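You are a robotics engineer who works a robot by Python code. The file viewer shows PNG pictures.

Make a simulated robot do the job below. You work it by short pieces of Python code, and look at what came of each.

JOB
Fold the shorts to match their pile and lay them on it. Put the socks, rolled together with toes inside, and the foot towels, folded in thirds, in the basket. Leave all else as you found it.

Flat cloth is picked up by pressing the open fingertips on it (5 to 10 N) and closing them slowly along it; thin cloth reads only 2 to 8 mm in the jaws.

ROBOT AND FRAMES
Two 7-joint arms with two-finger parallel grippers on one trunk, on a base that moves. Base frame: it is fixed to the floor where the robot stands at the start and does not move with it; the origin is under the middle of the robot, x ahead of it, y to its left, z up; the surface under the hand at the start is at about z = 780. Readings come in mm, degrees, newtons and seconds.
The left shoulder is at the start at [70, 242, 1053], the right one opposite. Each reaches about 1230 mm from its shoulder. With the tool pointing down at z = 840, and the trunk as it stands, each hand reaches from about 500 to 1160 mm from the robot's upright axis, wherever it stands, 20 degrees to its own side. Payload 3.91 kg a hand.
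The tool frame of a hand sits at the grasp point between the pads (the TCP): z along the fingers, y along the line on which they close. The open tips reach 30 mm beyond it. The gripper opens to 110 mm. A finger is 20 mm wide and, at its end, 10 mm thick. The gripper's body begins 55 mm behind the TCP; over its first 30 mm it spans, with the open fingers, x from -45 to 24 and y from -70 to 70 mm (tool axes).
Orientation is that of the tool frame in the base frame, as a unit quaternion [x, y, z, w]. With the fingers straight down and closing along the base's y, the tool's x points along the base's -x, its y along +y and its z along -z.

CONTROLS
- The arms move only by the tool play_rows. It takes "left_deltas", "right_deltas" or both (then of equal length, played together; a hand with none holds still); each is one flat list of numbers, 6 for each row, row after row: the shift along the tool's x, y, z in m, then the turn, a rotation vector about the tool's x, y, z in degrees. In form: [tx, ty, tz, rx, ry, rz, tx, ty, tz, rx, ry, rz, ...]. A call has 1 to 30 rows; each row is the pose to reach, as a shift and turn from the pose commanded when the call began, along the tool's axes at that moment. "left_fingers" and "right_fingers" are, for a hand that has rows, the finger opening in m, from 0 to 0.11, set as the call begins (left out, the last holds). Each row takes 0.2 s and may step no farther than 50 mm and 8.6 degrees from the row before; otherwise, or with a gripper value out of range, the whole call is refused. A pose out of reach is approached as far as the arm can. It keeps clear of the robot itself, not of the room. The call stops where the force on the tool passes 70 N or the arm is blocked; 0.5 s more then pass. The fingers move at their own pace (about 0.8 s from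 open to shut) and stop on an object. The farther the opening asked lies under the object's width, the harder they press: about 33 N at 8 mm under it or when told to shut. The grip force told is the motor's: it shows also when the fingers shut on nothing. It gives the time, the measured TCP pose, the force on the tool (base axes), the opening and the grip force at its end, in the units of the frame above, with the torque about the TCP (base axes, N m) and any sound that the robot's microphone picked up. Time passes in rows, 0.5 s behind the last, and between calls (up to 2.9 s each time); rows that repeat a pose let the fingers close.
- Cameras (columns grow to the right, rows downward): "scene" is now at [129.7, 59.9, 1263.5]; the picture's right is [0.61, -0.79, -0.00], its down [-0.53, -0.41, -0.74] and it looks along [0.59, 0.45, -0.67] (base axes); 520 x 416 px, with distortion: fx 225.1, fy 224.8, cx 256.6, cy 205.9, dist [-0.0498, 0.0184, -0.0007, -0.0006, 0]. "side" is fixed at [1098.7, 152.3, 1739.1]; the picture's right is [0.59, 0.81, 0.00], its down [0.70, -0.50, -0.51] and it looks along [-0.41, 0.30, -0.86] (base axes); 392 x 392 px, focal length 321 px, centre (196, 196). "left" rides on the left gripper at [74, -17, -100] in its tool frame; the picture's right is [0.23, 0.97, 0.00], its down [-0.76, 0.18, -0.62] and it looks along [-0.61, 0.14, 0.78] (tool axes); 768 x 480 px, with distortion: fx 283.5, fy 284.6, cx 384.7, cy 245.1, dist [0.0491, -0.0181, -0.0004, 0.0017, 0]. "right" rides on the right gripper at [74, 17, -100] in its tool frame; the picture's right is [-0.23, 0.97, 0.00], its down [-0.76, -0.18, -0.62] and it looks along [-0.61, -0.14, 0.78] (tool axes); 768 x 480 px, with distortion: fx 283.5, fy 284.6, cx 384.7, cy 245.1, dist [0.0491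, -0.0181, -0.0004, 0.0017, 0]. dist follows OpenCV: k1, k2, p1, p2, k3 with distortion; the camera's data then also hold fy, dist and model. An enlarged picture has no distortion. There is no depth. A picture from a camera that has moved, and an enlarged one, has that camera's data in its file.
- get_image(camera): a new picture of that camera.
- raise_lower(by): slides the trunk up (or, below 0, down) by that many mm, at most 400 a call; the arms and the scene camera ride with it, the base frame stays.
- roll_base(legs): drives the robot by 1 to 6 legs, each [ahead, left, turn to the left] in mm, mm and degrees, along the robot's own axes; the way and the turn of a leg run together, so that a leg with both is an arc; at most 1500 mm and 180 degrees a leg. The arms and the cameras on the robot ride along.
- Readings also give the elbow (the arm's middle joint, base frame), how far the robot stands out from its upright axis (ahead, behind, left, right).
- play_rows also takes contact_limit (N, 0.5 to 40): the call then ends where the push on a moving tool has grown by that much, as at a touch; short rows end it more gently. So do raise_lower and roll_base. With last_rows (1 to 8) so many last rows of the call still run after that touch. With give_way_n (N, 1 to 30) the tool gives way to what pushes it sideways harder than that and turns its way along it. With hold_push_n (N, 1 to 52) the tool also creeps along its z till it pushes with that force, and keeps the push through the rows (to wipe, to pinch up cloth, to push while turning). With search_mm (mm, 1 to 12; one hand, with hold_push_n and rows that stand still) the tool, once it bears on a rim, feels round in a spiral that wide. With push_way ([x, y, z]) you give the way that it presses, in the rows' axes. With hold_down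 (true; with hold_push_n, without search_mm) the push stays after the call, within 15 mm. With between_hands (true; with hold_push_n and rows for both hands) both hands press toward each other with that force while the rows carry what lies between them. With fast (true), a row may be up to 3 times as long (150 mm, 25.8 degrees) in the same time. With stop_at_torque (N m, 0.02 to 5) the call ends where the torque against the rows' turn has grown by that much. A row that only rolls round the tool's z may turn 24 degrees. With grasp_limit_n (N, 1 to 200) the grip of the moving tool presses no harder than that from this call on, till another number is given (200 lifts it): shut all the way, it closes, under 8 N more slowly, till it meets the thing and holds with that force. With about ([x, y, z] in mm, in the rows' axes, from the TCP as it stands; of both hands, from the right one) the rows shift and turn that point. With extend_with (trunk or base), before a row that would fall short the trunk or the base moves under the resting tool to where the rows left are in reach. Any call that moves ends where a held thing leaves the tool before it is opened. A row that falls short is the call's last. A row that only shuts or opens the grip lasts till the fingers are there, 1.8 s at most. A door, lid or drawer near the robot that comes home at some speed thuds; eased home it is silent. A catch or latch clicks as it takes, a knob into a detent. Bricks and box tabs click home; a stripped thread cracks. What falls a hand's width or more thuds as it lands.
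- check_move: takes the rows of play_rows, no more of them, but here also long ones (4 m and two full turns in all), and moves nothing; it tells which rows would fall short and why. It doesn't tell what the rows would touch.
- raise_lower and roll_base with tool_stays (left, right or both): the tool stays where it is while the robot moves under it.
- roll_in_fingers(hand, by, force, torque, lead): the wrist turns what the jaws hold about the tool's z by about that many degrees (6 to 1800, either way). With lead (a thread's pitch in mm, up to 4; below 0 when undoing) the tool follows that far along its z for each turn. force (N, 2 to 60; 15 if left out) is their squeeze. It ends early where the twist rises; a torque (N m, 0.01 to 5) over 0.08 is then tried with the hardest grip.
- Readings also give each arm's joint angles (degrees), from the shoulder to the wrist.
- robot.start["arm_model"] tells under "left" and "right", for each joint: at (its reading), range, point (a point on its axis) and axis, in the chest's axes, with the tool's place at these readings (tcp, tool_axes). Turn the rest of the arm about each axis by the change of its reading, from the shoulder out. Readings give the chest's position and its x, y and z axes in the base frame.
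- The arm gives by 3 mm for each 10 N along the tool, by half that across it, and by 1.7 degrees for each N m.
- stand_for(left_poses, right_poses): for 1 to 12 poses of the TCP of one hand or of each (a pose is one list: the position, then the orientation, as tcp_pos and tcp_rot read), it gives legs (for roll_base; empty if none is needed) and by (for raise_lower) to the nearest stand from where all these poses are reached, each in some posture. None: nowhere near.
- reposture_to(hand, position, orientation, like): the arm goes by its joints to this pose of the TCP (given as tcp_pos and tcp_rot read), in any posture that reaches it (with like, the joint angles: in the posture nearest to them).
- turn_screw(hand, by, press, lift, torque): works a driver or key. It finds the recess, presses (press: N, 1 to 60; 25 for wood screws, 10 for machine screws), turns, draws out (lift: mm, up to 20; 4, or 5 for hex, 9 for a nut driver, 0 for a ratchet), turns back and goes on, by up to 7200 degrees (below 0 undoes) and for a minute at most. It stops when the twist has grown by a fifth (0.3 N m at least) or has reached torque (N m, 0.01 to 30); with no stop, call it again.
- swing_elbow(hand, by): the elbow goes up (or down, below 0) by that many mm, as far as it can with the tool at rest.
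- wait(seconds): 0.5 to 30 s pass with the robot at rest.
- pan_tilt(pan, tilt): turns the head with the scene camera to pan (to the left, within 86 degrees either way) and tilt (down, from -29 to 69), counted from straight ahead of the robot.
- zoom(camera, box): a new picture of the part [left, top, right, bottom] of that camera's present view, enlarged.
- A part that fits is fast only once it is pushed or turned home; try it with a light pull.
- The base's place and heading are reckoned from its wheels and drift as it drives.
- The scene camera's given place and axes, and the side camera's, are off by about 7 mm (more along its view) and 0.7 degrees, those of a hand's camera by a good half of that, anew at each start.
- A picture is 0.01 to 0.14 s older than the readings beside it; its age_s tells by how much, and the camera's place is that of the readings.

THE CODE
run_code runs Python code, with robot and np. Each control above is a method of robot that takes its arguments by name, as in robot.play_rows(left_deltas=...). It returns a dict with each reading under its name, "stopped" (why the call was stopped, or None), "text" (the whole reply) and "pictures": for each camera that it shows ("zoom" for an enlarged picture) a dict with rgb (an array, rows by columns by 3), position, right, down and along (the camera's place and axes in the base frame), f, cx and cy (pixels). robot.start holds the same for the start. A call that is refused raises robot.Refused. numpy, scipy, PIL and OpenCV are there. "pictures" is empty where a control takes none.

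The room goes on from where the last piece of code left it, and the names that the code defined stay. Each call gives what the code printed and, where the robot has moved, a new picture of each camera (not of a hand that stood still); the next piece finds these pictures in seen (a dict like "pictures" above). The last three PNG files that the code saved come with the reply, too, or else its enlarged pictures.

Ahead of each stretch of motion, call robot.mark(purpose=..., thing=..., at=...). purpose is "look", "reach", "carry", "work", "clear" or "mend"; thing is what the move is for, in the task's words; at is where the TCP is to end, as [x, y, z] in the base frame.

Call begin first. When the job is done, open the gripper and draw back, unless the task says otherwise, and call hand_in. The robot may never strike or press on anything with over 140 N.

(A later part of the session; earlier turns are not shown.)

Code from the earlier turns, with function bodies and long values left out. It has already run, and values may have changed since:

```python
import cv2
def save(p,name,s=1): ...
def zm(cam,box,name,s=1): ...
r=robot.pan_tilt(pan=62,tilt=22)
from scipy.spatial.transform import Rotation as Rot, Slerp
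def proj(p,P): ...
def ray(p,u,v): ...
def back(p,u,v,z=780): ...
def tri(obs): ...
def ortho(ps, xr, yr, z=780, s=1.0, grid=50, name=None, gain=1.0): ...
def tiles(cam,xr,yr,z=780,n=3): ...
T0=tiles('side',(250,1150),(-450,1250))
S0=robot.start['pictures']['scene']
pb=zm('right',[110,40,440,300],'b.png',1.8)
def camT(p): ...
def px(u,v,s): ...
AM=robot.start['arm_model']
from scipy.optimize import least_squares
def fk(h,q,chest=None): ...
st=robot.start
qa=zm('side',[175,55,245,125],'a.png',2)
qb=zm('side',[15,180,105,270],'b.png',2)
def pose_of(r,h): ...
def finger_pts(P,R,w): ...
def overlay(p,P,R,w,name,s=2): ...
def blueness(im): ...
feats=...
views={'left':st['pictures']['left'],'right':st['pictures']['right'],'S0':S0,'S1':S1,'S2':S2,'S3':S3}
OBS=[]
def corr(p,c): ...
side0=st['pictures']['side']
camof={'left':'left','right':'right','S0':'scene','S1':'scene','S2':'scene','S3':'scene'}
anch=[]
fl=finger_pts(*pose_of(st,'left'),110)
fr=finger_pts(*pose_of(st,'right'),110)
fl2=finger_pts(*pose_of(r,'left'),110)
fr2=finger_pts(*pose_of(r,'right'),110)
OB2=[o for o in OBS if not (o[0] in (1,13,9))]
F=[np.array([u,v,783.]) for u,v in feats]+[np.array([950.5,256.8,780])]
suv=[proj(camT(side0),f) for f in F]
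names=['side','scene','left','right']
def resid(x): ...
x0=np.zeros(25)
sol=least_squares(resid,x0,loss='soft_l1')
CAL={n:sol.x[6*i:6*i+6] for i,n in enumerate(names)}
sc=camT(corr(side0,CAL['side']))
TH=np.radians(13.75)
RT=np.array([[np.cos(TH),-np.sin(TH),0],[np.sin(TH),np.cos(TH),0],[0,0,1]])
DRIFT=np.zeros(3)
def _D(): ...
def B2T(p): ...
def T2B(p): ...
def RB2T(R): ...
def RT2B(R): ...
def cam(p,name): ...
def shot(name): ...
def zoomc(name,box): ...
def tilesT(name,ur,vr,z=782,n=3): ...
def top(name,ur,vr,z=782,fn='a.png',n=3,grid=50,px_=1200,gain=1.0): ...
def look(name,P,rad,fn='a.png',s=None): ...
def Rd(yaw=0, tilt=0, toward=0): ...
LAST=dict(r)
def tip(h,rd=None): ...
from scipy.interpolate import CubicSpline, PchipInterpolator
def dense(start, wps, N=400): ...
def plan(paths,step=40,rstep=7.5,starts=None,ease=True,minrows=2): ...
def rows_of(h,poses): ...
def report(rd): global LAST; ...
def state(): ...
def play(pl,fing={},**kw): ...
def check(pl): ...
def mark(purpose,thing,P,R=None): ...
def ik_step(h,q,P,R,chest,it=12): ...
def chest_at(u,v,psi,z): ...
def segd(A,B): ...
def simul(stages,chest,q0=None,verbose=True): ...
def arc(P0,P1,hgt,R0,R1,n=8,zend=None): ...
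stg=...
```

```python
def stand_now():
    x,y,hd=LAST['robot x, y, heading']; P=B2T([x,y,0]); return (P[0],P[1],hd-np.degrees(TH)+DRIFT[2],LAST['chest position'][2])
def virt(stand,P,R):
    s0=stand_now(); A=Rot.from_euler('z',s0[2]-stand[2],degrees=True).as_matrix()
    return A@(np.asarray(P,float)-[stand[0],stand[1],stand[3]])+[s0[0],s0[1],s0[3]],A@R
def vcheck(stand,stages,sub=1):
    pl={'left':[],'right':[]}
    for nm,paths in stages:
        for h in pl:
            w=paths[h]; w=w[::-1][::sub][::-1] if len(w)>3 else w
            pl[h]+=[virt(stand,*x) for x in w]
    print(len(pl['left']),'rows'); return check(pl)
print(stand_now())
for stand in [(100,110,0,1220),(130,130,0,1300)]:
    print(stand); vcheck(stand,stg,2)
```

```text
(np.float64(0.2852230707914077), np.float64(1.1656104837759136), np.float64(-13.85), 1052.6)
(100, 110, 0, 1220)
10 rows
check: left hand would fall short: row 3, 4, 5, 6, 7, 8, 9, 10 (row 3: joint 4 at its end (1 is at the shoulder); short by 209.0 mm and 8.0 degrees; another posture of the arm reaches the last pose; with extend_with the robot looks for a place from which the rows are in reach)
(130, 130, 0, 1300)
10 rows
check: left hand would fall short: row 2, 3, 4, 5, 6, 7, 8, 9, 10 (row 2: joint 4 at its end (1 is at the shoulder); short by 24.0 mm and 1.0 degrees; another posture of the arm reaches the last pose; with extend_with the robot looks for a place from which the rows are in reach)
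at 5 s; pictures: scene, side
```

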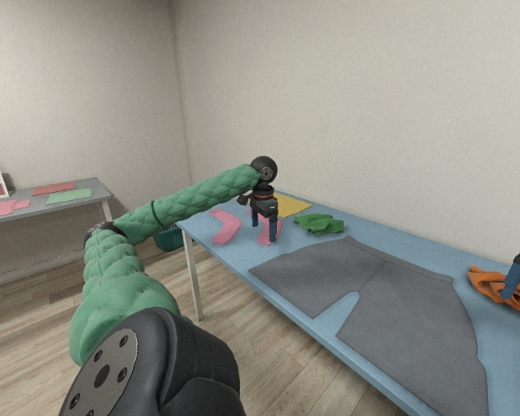

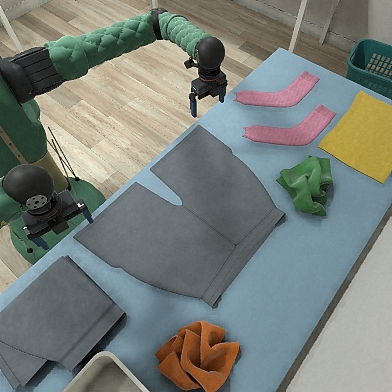

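```python
for stand in [(60,130,12,1200),(40,130,8,1200),(40,100,15,1180)]:
    print(stand); vcheck(stand,stg,2); simul(stg,chest_at(*stand),q0={'left':[65,65,-65,125,85,-90,10]})
```

```text
(60, 130, 12, 1200)
10 rows
check: left hand would fall short: row 3, 4, 5, 6, 7, 8, 9, 10 (row 3: joint 1, 2 at its end (1 is at the shoulder); short by 81.0 mm and 4.0 degrees; another posture of the arm reaches the last pose; with extend_with the robot looks for a place from which the rows are in reach)
reach rows 13 err {'left': 0, 'right': 0} gap 244 elbz 1050 {'left': [51, 64, -70, 126, 69, -87, 47], 'right': [75, 5, -85, 56, 75, -85, 63]}
fold rows 22 err {'left': 0, 'right': 0} gap 178 elbz 981 {'left': [83, -15, -109, 96, 88, -107, 101], 'right': [54, 46, -59, 88, 91, -67, 41]}
reach2 rows 16 err {'left': 0, 'right': 0} gap 192 elbz 982 {'left': [63, 23, -79, 104, 67, -95, -25], 'right': [63, 58, -81, 119, 71, -85, -17]}
lift rows 19 err {'left': 0, 'right': 0} gap 210 elbz 998 {'left': [95, -19, -81, 60, 91, -98, -22], 'right': [99, 83, -87, 101, 93, -102, -59]}
lay rows 12 err {'left': 0, 'right': 0} gap 210 elbz 1079 {'left': [77, -18, -110, 107, 34, -100, 28], 'right': [76, 119, -119, 140, 8, -35, -12]}
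(40, 130, 8, 1200)
10 rows
check: left hand would fall short: row 3, 4, 5, 6, 7, 8, 9, 10 (row 3: joint 1, 2 at its end (1 is at the shoulder); short by 48.0 mm and 2.0 degrees; another posture of the arm reaches the last pose; with extend_with the robot looks for a place from which the rows are in reach)
reach rows 14 err {'left': 0, 'right': 0} gap 241 elbz 1065 {'left': [50, 68, -69, 126, 69, -85, 48], 'right': [75, -3, -85, 46, 76, -84, 57]}
fold rows 22 err {'left': 0, 'right': 0} gap 162 elbz 971 {'left': [83, -11, -109, 96, 88, -108, 101], 'right': [56, 39, -60, 81, 90, -70, 38]}
reach2 rows 16 err {'left': 0, 'right': 0} gap 178 elbz 973 {'left': [61, 27, -76, 104, 66, -96, -25], 'right': [66, 52, -83, 115, 72, -86, -19]}
lift rows 19 err {'left': 0, 'right': 0} gap 210 elbz 989 {'left': [93, -15, -80, 60, 88, -100, -23], 'right': [99, 75, -89, 96, 93, -100, -60]}
lay rows 12 err {'left': 0, 'right': 0} gap 210 elbz 1066 {'left': [76, -14, -108, 107, 32, -101, 26], 'right': [68, 110, -110, 138, 8, -36, -8]}
(40, 100, 15, 1180)
10 rows
check: left hand would fall short: row 3, 4, 5, 6, 7, 8, 9, 10 (row 3: joint 1, 2 at its end (1 is at the shoulder); short by 78.0 mm and 4.0 degrees; another posture of the arm reaches the last pose; with extend_with the robot looks for a place from which the rows are in reach)
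reach rows 14 err {'left': 0, 'right': 0} gap 245 elbz 1033 {'left': [56, 61, -71, 122, 71, -89, 43], 'right': [76, 4, -84, 51, 77, -85, 62]}
fold rows 22 err {'left': 0, 'right': 0} gap 185 elbz 973 {'left': [86, -15, -109, 96, 89, -107, 98], 'right': [55, 47, -59, 87, 92, -67, 43]}
reach2 rows 16 err {'left': 0, 'right': 0} gap 192 elbz 980 {'left': [66, 22, -79, 101, 69, -95, -29], 'right': [65, 58, -80, 118, 73, -86, -15]}
lift rows 19 err {'left': 0, 'right': 0} gap 210 elbz 996 {'left': [97, -21, -82, 57, 93, -98, -27], 'right': [102, 83, -89, 101, 94, -104, -57]}
lay rows 12 err {'left': 0, 'right': 0} gap 210 elbz 1071 {'left': [78, -17, -108, 109, 34, -99, 25], 'right': [80, 121, -119, 143, 12, -39, -15]}
at 5 s; pictures: scene, side
```

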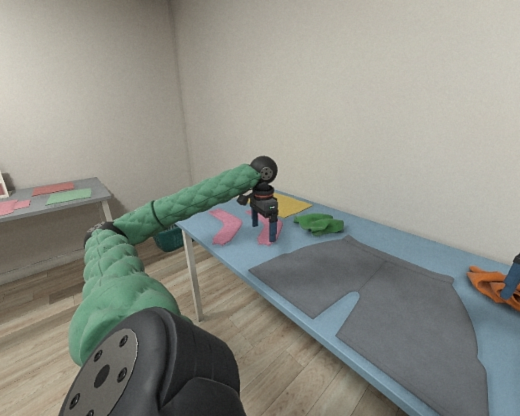

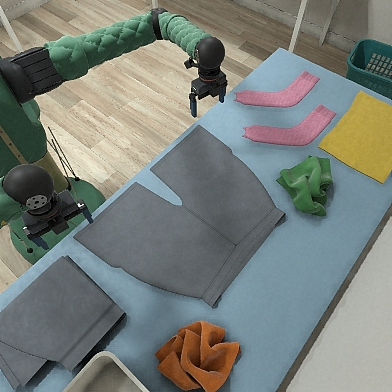

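```python
def drive(u,v,psi,**kw):
    s=stand_now(); th=np.radians(psi-s[2]); a=np.radians(s[2])
    d=np.array([[np.cos(a),np.sin(a)],[-np.sin(a),np.cos(a)]])@[u-s[0],v-s[1]]
    if abs(th)>1e-3: d=np.linalg.solve(np.array([[np.sin(th),-(1-np.cos(th))],[1-np.cos(th),np.sin(th)]])/th,d)
    rd=robot.roll_base(legs=[[float(d[0]),float(d[1]),float(np.degrees(th))]],**kw); report(rd); print('stand',np.round(stand_now(),1)); return rd
def repost(h,P,R,like=None):
    a=dict(hand=h,position=[float(x) for x in T2B(np.asarray(P,float)-30*R[:,2])],orientation=[float(x) for x in Rot.from_matrix(RT2B(R)).as_quat()])
    if like is not None: a['like']=[float(x) for x in like]
    rd=robot.reposture_to(**a); report(rd); return rd
mark('reach','shorts',[555,545,783])
report(robot.raise_lower(by=150))
drive(60,130,10)
report(robot.pan_tilt(pan=0,tilt=42))
state()
repost('left',[555,560,930],Rd(),like=[60,65,-70,128,80,-90,45])
state()
```

```text
stand [  59.1  126.2    9.8 1202.7]
left tip [ 374.3  866.1 1072.9] z [-0.0, -0.0, -1.0] y [-0.17, 0.99, -0.0] w 110.0 gf 0.0 F [0.  0.  0.2] q [-56, 72, 75, 123, 91, -110, 17] elb [-101, 878, 1123]
right tip [ 675.3  314.4 1150. ] z [-0.0, -0.0, -1.0] y [-0.17, 0.99, -0.0] w 110.0 gf 0.0 F [-0.2 -0.  -0.3] q [102, 23, -84, 109, 104, -96, 88] elb [697, -188, 1313]
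left tip [554.8 559.8 929.7] z [0.0, -0.0, -1.0] y [-0.0, 1.0, -0.0] w 110.0 gf 0.1 F [-0.2  0.5 -0.5] q [62, 71, -64, 132, 82, -95, 48] elb [188, 903, 1119]
right tip [ 675.7  314.2 1150. ] z [-0.0, -0.0, -1.0] y [-0.17, 0.99, -0.0] w 110.0 gf 0.1 F [-0.2 -0.3 -0.3] q [102, 23, -84, 109, 104, -96, 88] elb [697, -187, 1313]
at 20 s; pictures: scene, right, left, side
```

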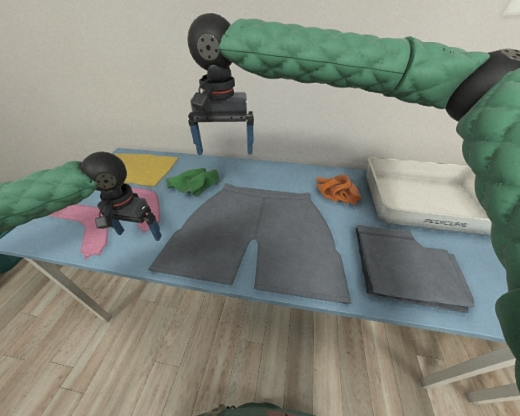

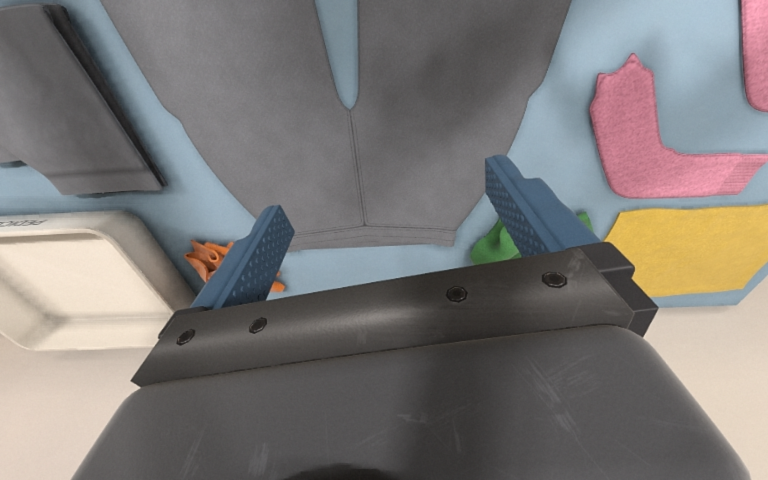

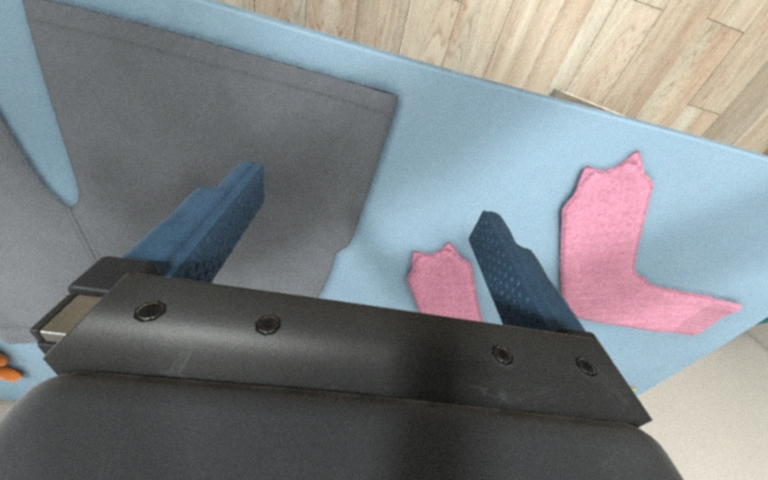

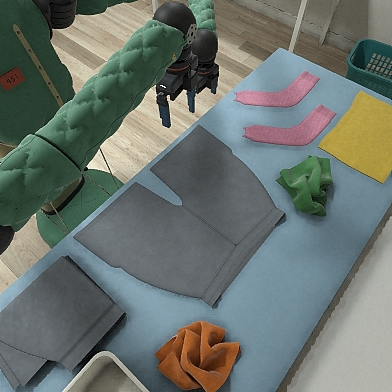

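```python
def drift_check(feats_,ref,names_=('left','right','scene'),z=782,win=26):
    out=[]
    for nm in names_:
        g=shot(nm)
        for (u,v) in feats_:
            tp=blueness(ortho(ref,(u-win,u+win),(v-win,v+win),z=z,s=2,grid=0))
            raw=ortho(g,(u-win-25,u+win+25),(v-win-25,v+win+25),z=z,s=2,grid=0)
            if (raw.sum(-1)==0).mean()>0.3: continue
            m=cv2.matchTemplate(blueness(raw),tp,cv2.TM_CCOEFF_NORMED); _,mx,_,(c,rr)=cv2.minMaxLoc(m)
            if mx>0.88: print(nm,(u,v),round(mx,2),'seen minus side:',-(rr-50)/2,-(c-50)/2); out.append((nm,u,v,-(rr-50)/2,-(c-50)/2))
    return out
REF=[cam(p,'side') for p in T0]
drift_check([(535,565),(535,295),(712,256),(707,548),(707,-40),(535,-52),(535,215),(685,660),(540,800),(955,780),(920,980)],REF)
ortho(shot('right'),(480,1300),(-500,1000),z=782,s=0.9,name='a.png')
stg1=[('reach',{'left':[([555,545,790],Rd())],'right':[([950,435,790],Rd())]}),
 ('fold',{'left':arc([555,545,790],[555,-33,800],220,Rd(),Rd(0,35,90)),'right':arc([950,435,790],[950,77,800],140,Rd(),Rd(0,35,90))})]
vcheck(stand_now(),stg1); vcheck(stand_now(),stg,2);
```

```text
left (535, 565) 0.98 seen minus side: 4.5 -2.5
left (712, 256) 0.99 seen minus side: 1.0 -2.5
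left (707, 548) 0.99 seen minus side: 2.5 -2.0
left (685, 660) 1.0 seen minus side: 0.5 -1.5
left (540, 800) 1.0 seen minus side: 1.0 -1.5
right (712, 256) 0.99 seen minus side: -1.0 2.0
right (707, 548) 0.99 seen minus side: -1.0 0.0
right (707, -40) 0.99 seen minus side: -1.0 5.5
right (685, 660) 1.0 seen minus side: -2.0 -0.5
right (955, 780) 1.0 seen minus side: -5.0 -1.0
right (920, 980) 0.97 seen minus side: -2.5 4.0
scene (535, 565) 0.97 seen minus side: 5.0 -2.5
scene (535, 295) 0.97 seen minus side: 0.5 1.0
scene (712, 256) 0.94 seen minus side: 1.5 0.0
scene (707, 548) 0.95 seen minus side: 2.5 -3.5
scene (707, -40) 0.96 seen minus side: -4.5 -1.0
scene (535, -52) 0.97 seen minus side: 3.0 0.0
scene (535, 215) 0.98 seen minus side: 1.0 -1.0
scene (540, 800) 0.98 seen minus side: -1.0 -2.5
scene (955, 780) 0.97 seen minus side: -5.0 -5.0
9 rows
check: every row is in reach
10 rows
check: every row is in reach
at 20 s; pictures: scene, side, a.png
```

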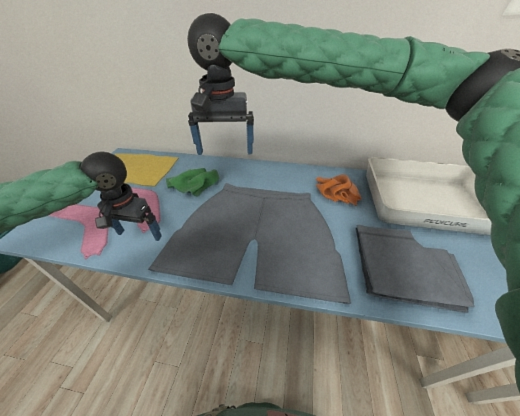

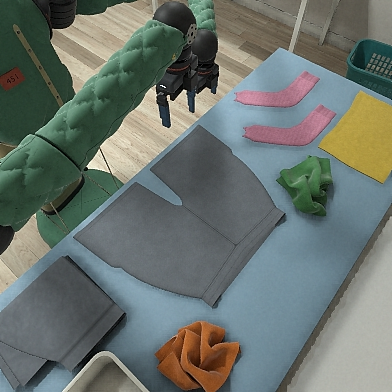

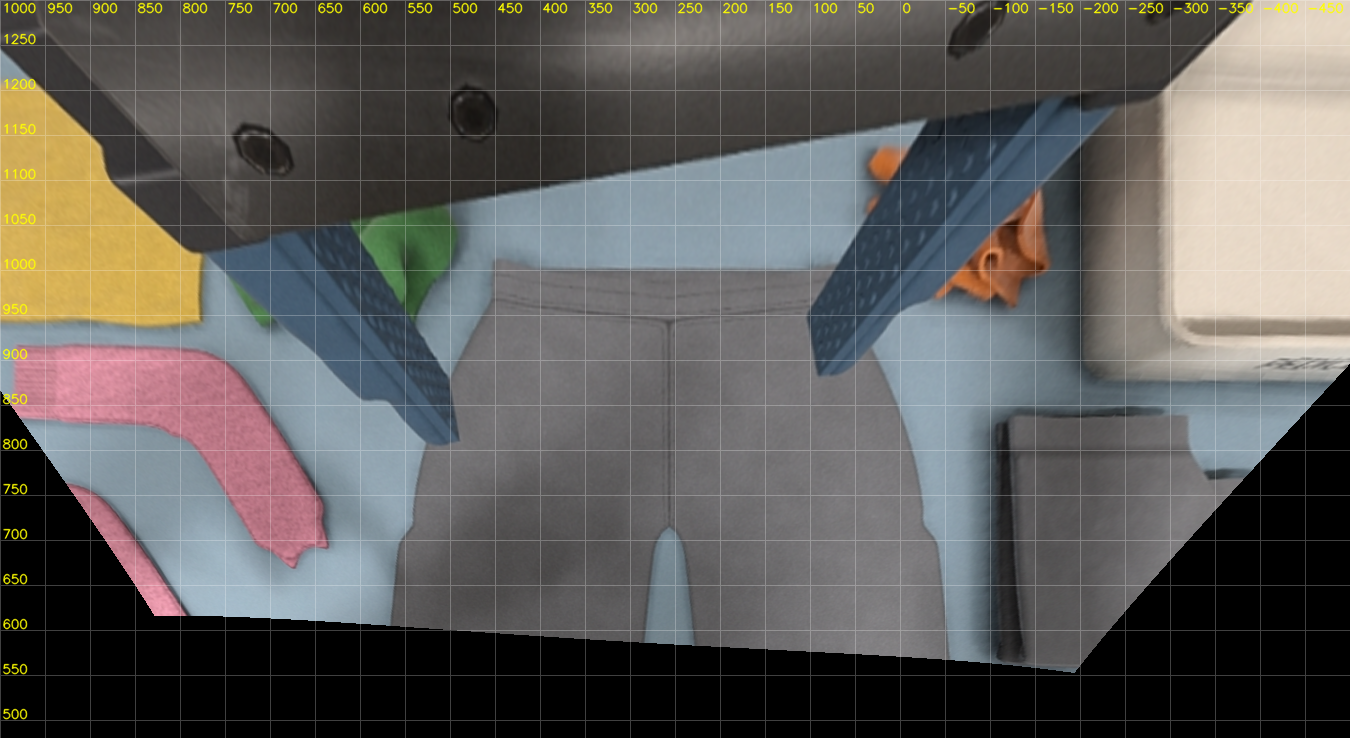

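```python
def still(hs,n): return {h:[tip(h)]*n for h in hs}
mark('reach','shorts',[570,537,783])
play(plan({'left':[([566,541,850],Rd()),([570,537,792],Rd())],'right':[([915,424,880],Rd()),([935,431,792],Rd())]}),{'left':40,'right':40})
state()
rd=play(still(['left','right'],5),hold_push_n=7); state()
look('side',[935,440,790],90,'a.png'); look('left',[570,545,783],70,'b.png');
```

```text
> left joints allow a turn about the tool's z of: [220.0, -120.0]
  > right joints allow a turn about the tool's z of: [100.0, -230.0]
left tip [569.6 536.9 792.3] z [-0.0, -0.0, -1.0] y [-0.0, 1.0, -0.0] w 40.4 gf 0.1 F [-0.1  0.4  0. ] q [53, 66, -71, 127, 69, -86, 50] elb [210, 887, 1063]
right tip [934.9 431.  793.6] z [-0.0, 0.0, -1.0] y [-0.0, 1.0, 0.0] w 39.9 gf 0.1 F [-0.1 -0.3  0.3] q [82, 4, -97, 61, 86, -79, 67] elb [701, -12, 1118]
  > left joints allow a turn about the tool's z of: [220.0, -140.0]
  > right joints allow a turn about the tool's z of: [100.0, -230.0]
left tip [569.9 537.1 782.6] z [0.0, -0.0, -1.0] y [-0.0, 1.0, -0.0] w 40.2 gf 0.0 F [0.5 1.  3.7] q [53, 66, -72, 127, 68, -86, 49] elb [209, 886, 1059]
right tip [934.9 430.4 781.9] z [-0.0, 0.0, -1.0] y [-0.0, 1.0, 0.0] w 39.9 gf 0.1 F [-0.7 -0.1  5.4] q [81, 4, -97, 60, 85, -78, 67] elb [700, -10, 1111]
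at 25 s; pictures: scene, right, left, side, a.png, b.png
```

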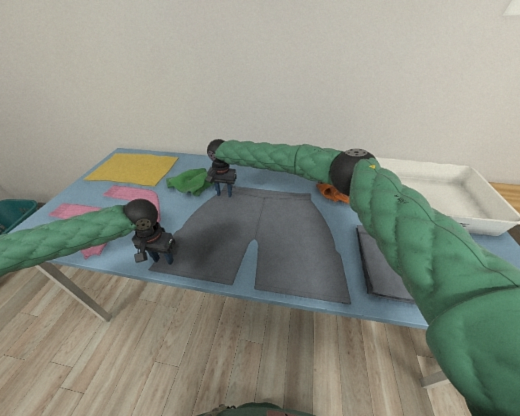

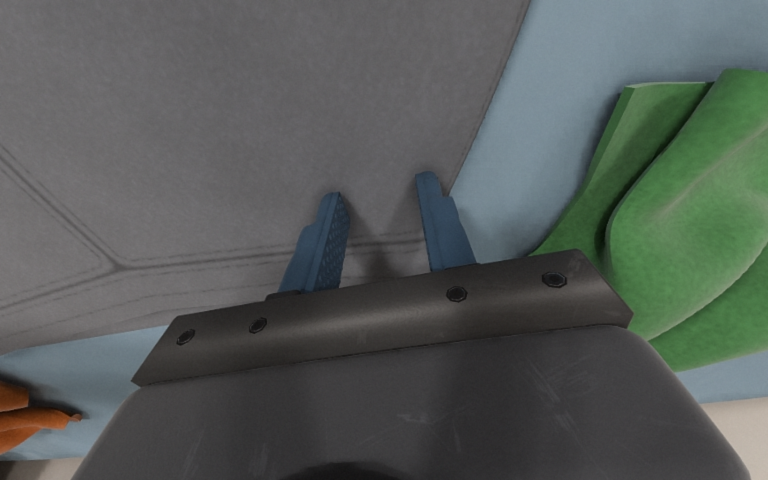

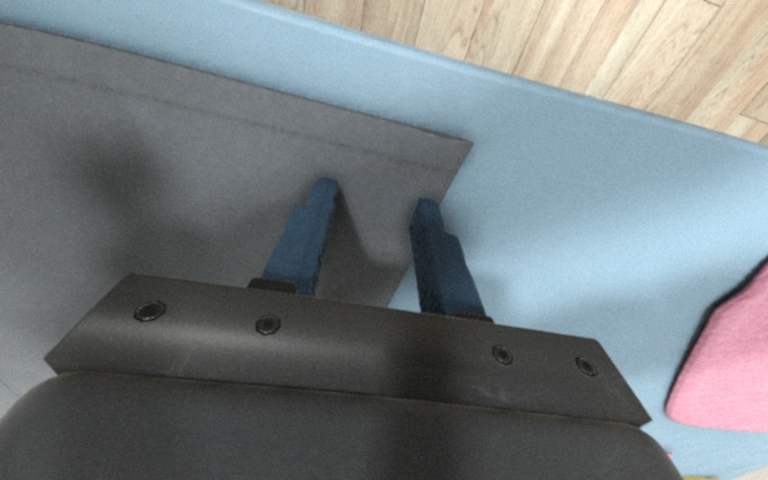

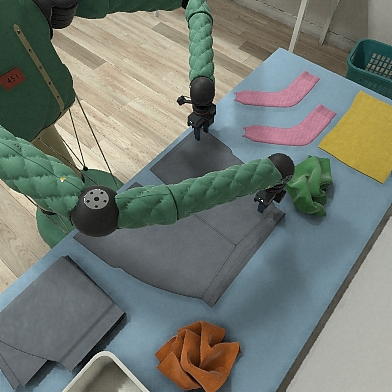

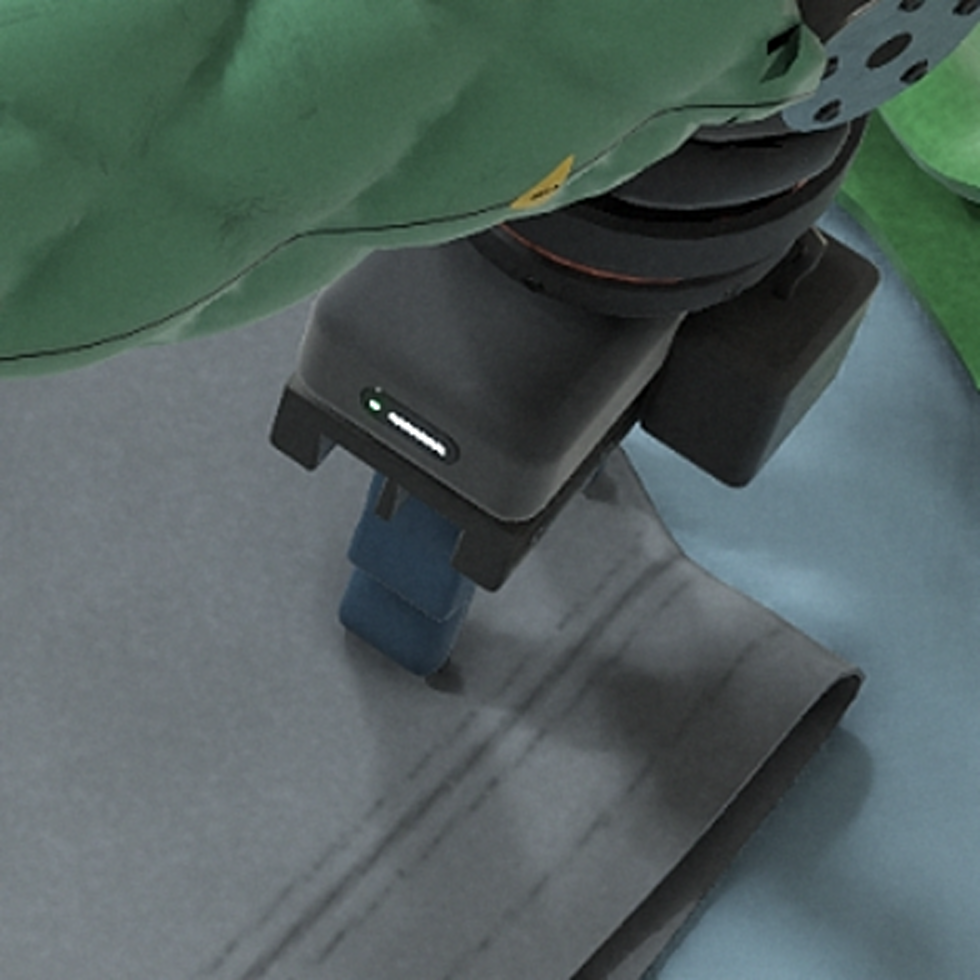

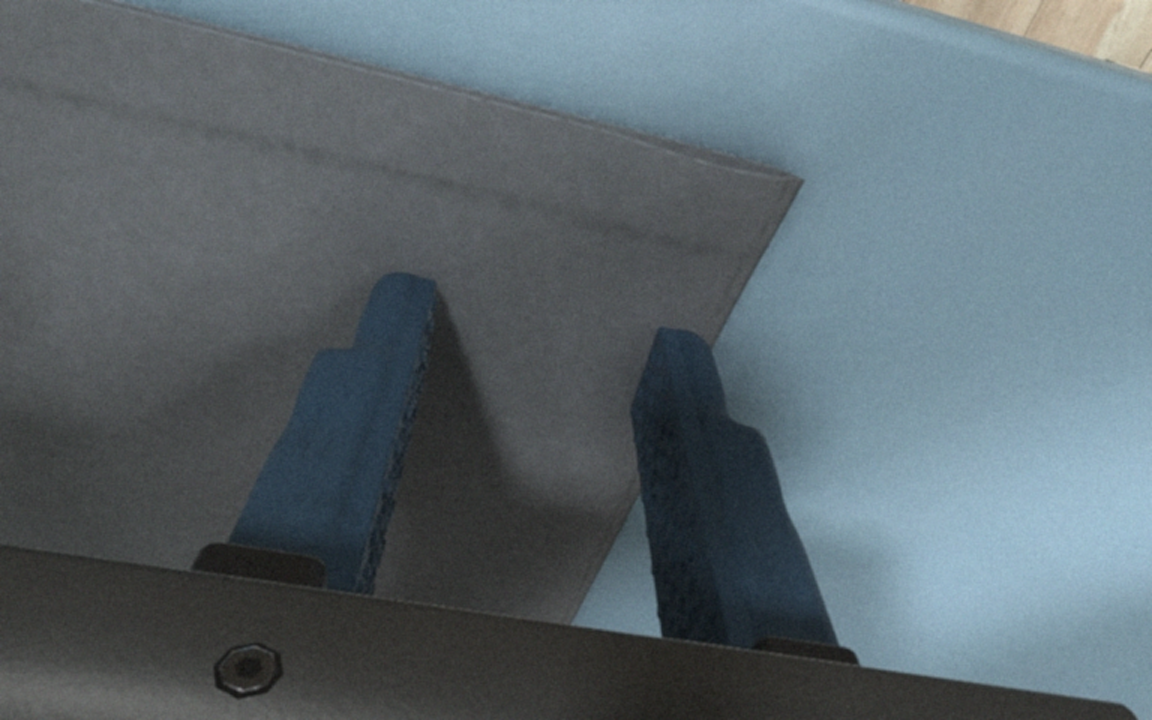

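```python
def shifted(hs,d,nmove,n):
    out={}
    for h in hs:
        P,R=tip(h); dd=np.asarray(d[h] if isinstance(d,dict) else d,float)
        out[h]=[(P+dd*min(1,(i+1)/nmove),R) for i in range(n)]
    return out
t0=LAST['clock']
rd=play(shifted(['left','right'],[0,-15,0],5,10),{'left':0,'right':0},hold_push_n=7,grasp_limit_n=7); state(); print(LAST['clock']-t0)
look('right',tip('right')[0],70,'a.png'); look('left',tip('left')[0],70,'b.png');
```

```text
> left joints allow a turn about the tool's z of: [220.0, -120.0]
  > right joints allow a turn about the tool's z of: [100.0, -230.0]
left tip [570.3 522.  782.3] z [0.0, -0.0, -1.0] y [0.0, 1.0, -0.0] w 7.0 gf 7.5 F [-0.2  1.1  8.6] q [52, 65, -72, 127, 68, -86, 51] elb [221, 881, 1052]
right tip [934.7 416.  782. ] z [-0.0, 0.0, -1.0] y [-0.0, 1.0, 0.0] w 9.0 gf 12.6 F [-1.7 -0.2  7.1] q [80, 6, -97, 62, 85, -78, 67] elb [702, -26, 1109]
2.6000000000000014
at 27 s; pictures: scene, right, left, side, a.png, b.png
```

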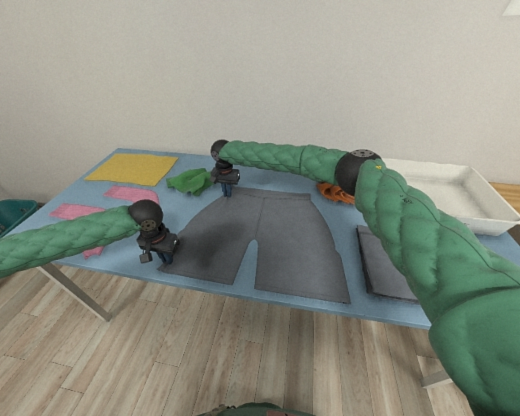

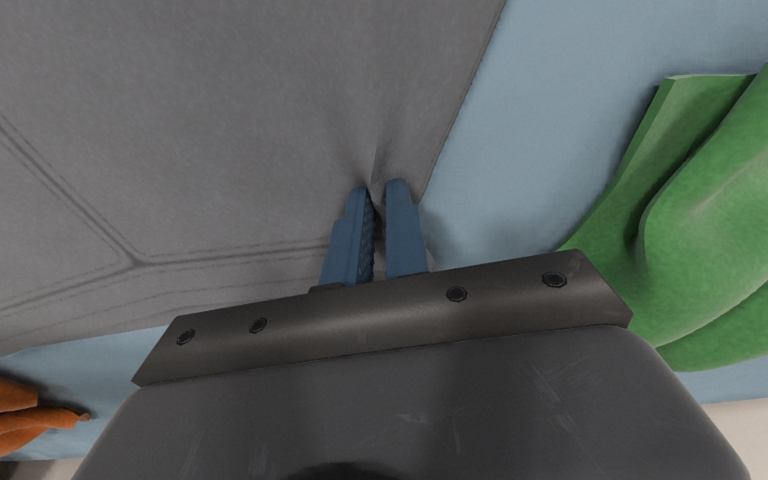

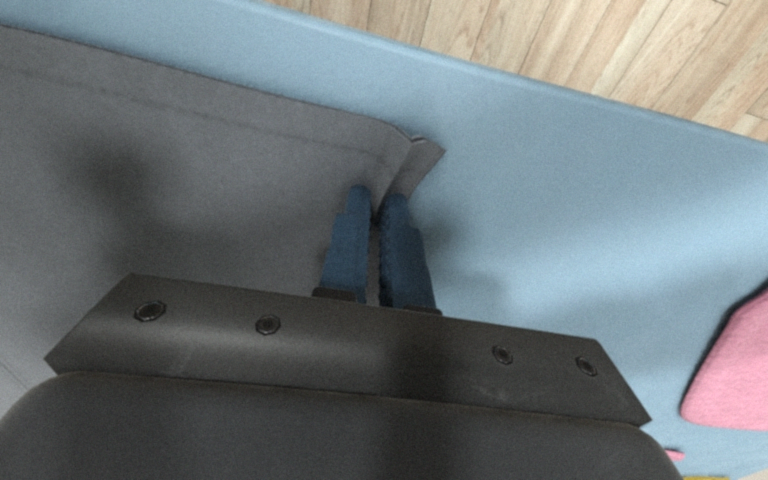

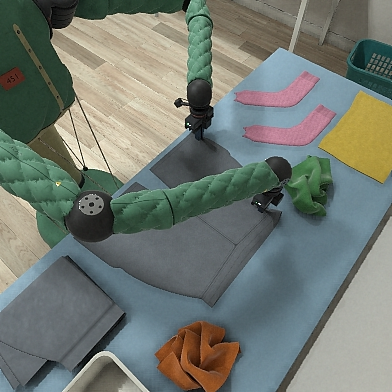

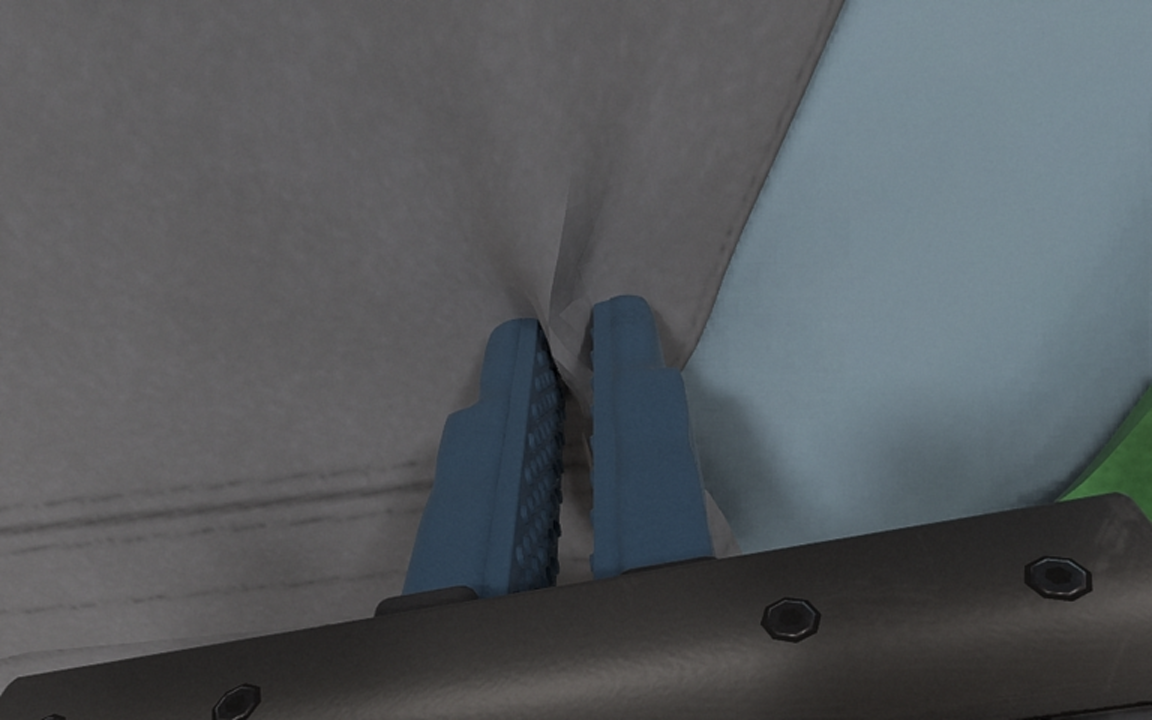

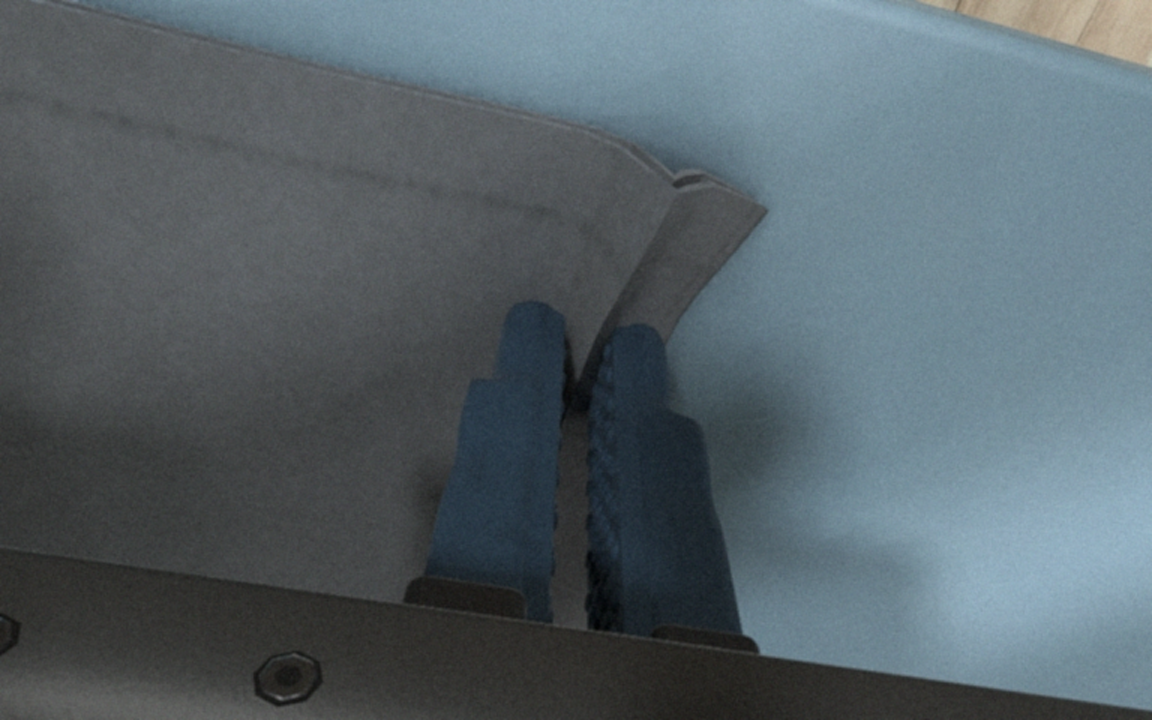

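```python
def foldarc(P0,P1,hgt,R0,R1,t0=0,t1=1,n=8,rpow=1.0):
    out=[]; sl=Slerp([0,1],Rot.from_matrix([R0,R1]))
    for t in np.linspace(t0,t1,n+1)[1:]:
        s=(1-np.cos(np.pi*t))/2; P=np.asarray(P0,float)*(1-s)+np.asarray(P1,float)*s; P[2]+=hgt*np.sin(np.pi*t); out.append((P,sl(t**rpow).as_matrix()))
    return out
_rep=report
def report(rd):
    global LAST
    LAST={**LAST,**rd}
    if rd.get('stopped'): print('STOPPED:',rd['stopped'])
    for l in rd['text'].split('\n'):
        if not any(l.startswith(k) for k in ('clock','left_','right_','trunk travel','robot x','stands out','chest','head pan','left joints allow','right joints allow')): print('  >',l)
A_L=([570,520,783],[570,-3,797],240,Rd(),Rd(0,35,90)); A_R=([935,414,783],[935,103,797],142,Rd(),Rd(0,35,90))
mark('work','shorts',A_L[1],A_L[4])
rd=play(plan({'left':foldarc(*A_L,0,0.5),'right':foldarc(*A_R,0,0.5)},step=30),{'left':0,'right':0},grasp_limit_n=30); state()
look('scene',[750,256,880],330,'a.png');
```

```text
left tip [ 571.3  257.7 1026.3] z [-0.01, 0.3, -0.95] y [-0.0, 0.95, 0.3] w 6.6 gf 6.1 F [ 1.2  0.3 -0.1] q [104, 29, -99, 130, 98, -98, 90] elb [522, 682, 1318]
right tip [934.4 256.8 929.8] z [-0.0, 0.3, -0.95] y [0.0, 0.95, 0.3] w 4.6 gf 20.7 F [-1.2 -0.3 -0.3] q [84, 30, -86, 87, 91, -74, 66] elb [690, -254, 1153]
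at 32 s; pictures: scene, right, left, side, a.png
```

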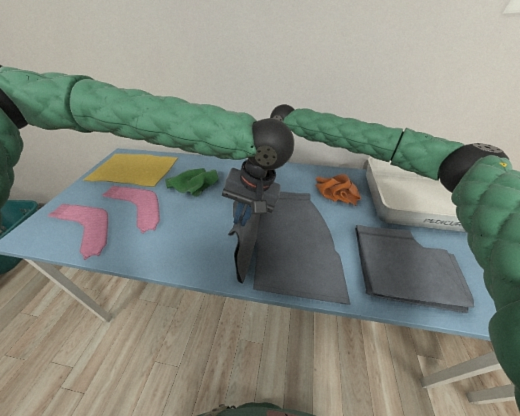

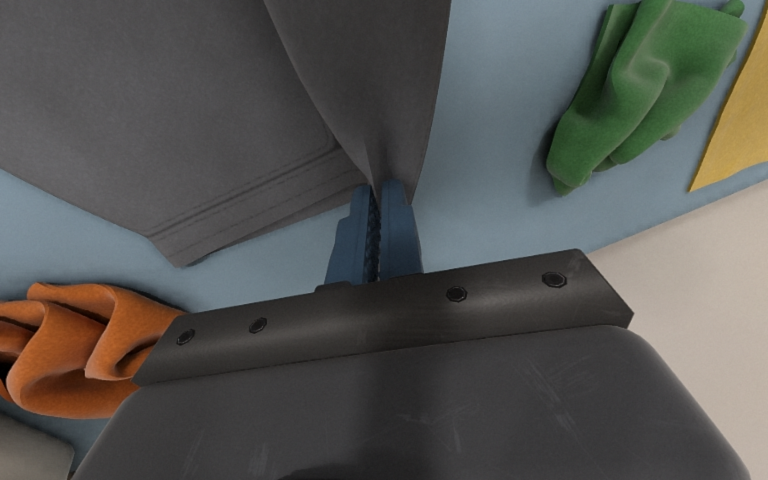

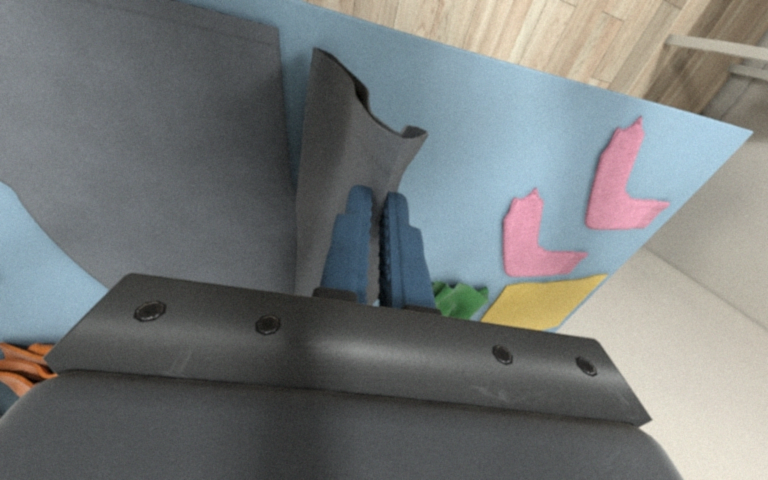

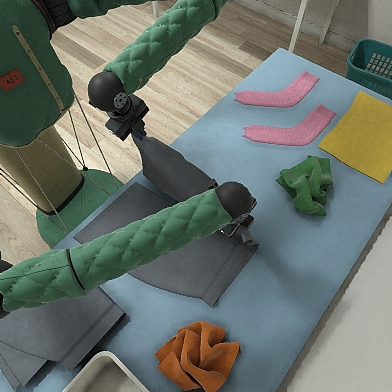

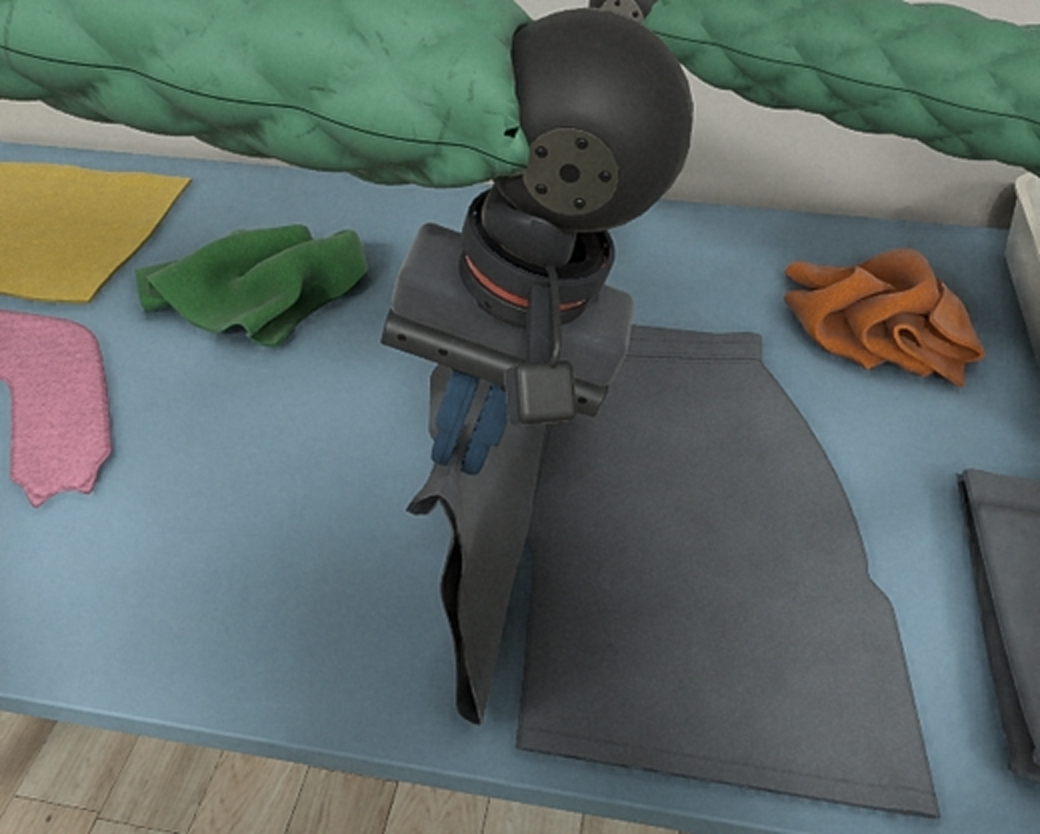

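```python
rd=play(plan({'left':foldarc(*A_L,0.5,1),'right':foldarc(*A_R,0.5,1)},step=30),grasp_limit_n=30); state()
look('scene',[750,120,790],300,'a.png'); top('side',(480,1060),(-150,400),fn='b.png',px_=900);
```

```text
left tip [570.3  -2.5 796. ] z [0.0, 0.58, -0.82] y [-0.0, 0.82, 0.58] w 6.5 gf 5.8 F [3.  1.3 2.9] q [93, -13, -117, 100, 95, -97, 102] elb [627, 312, 1213]
right tip [934.5 101.8 797.3] z [0.0, 0.57, -0.82] y [-0.0, 0.82, 0.57] w 4.5 gf 21.5 F [-1.7 -1.5  1.5] q [68, 47, -81, 91, 98, -56, 45] elb [603, -399, 1058]
b.png scale 1.636
at 38 s; pictures: scene, right, left, side, a.png, b.png
```

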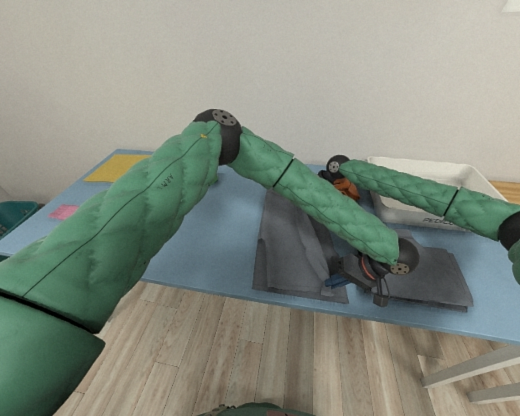

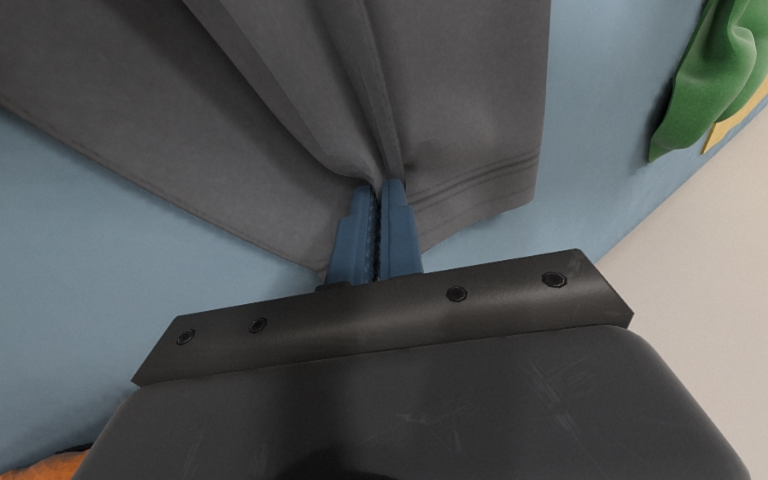

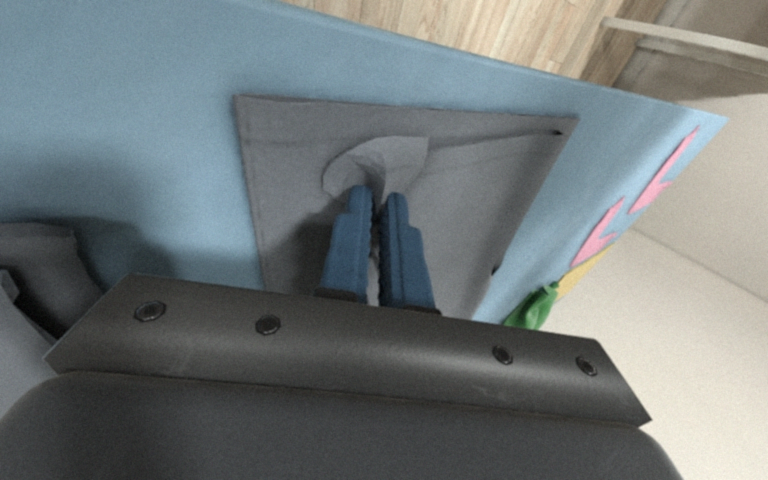

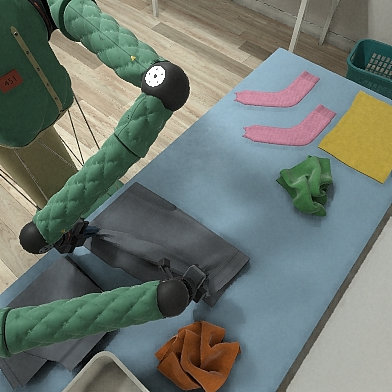

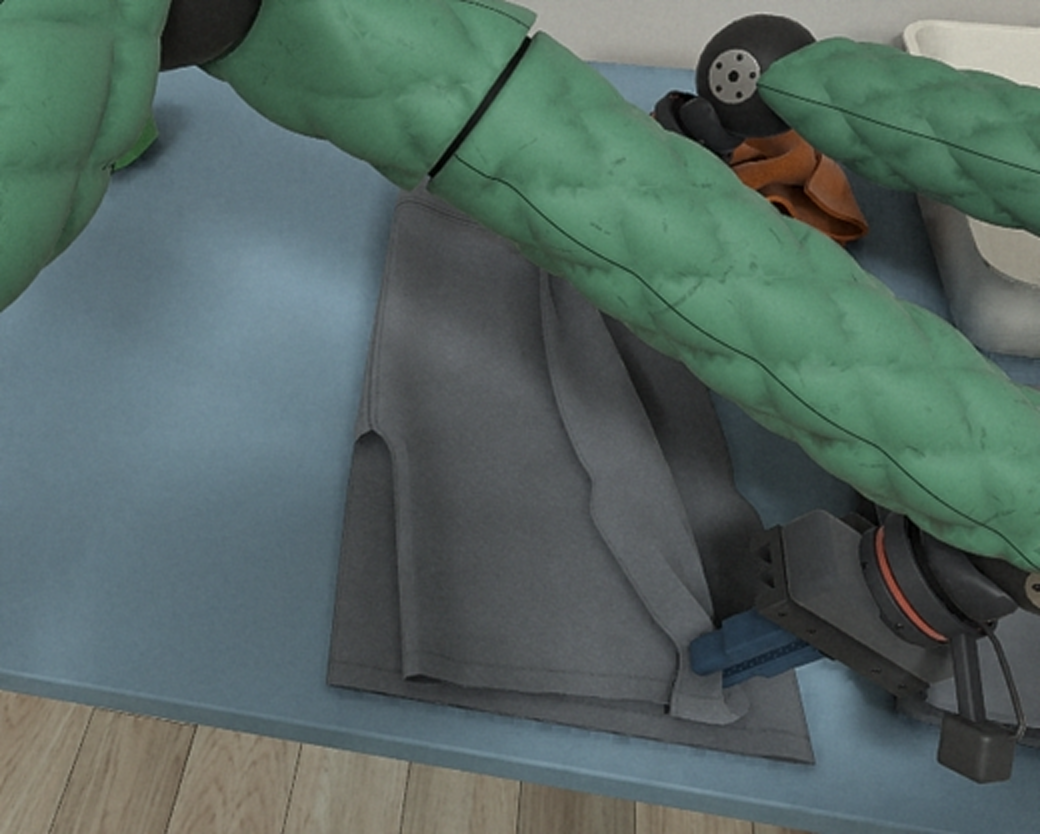

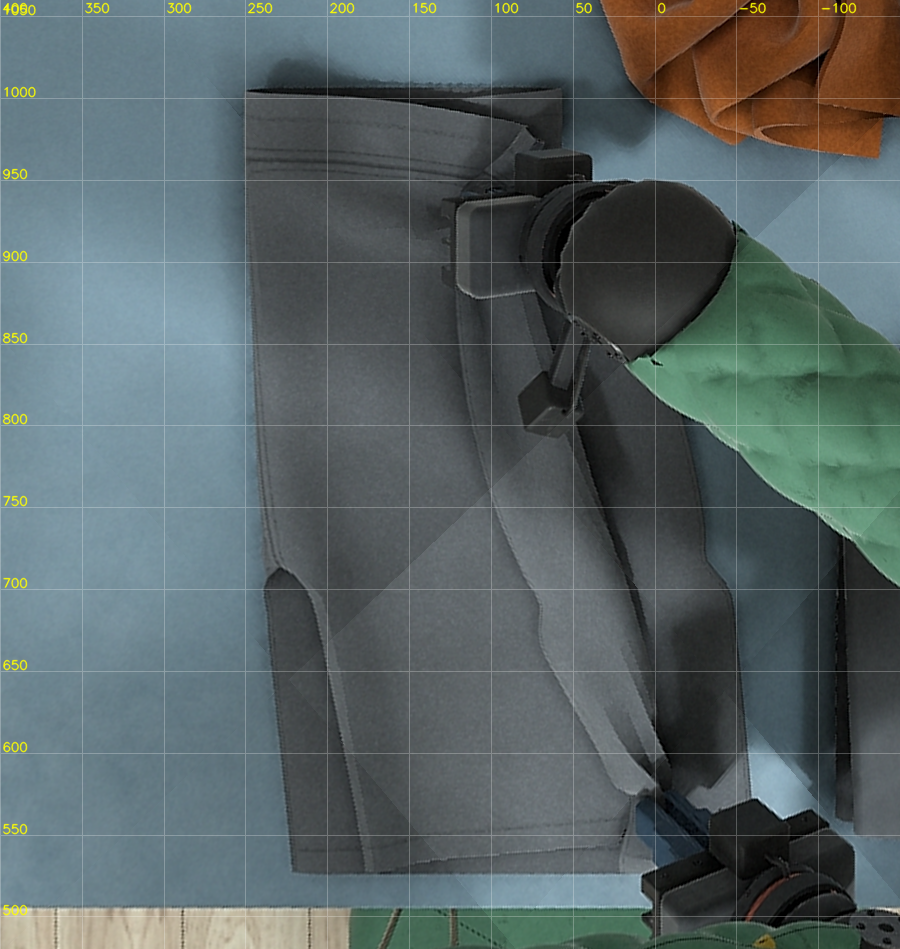

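```python
look('scene',[560,120,790],130,'a.png',2.4); p=zoomc('left',[300,80,620,300]); save(p,'b.png',1.7); look('side',[620,170,790],130,'c.png',3);
```

```text
at 38 s; pictures: a.png, b.png, c.png
```

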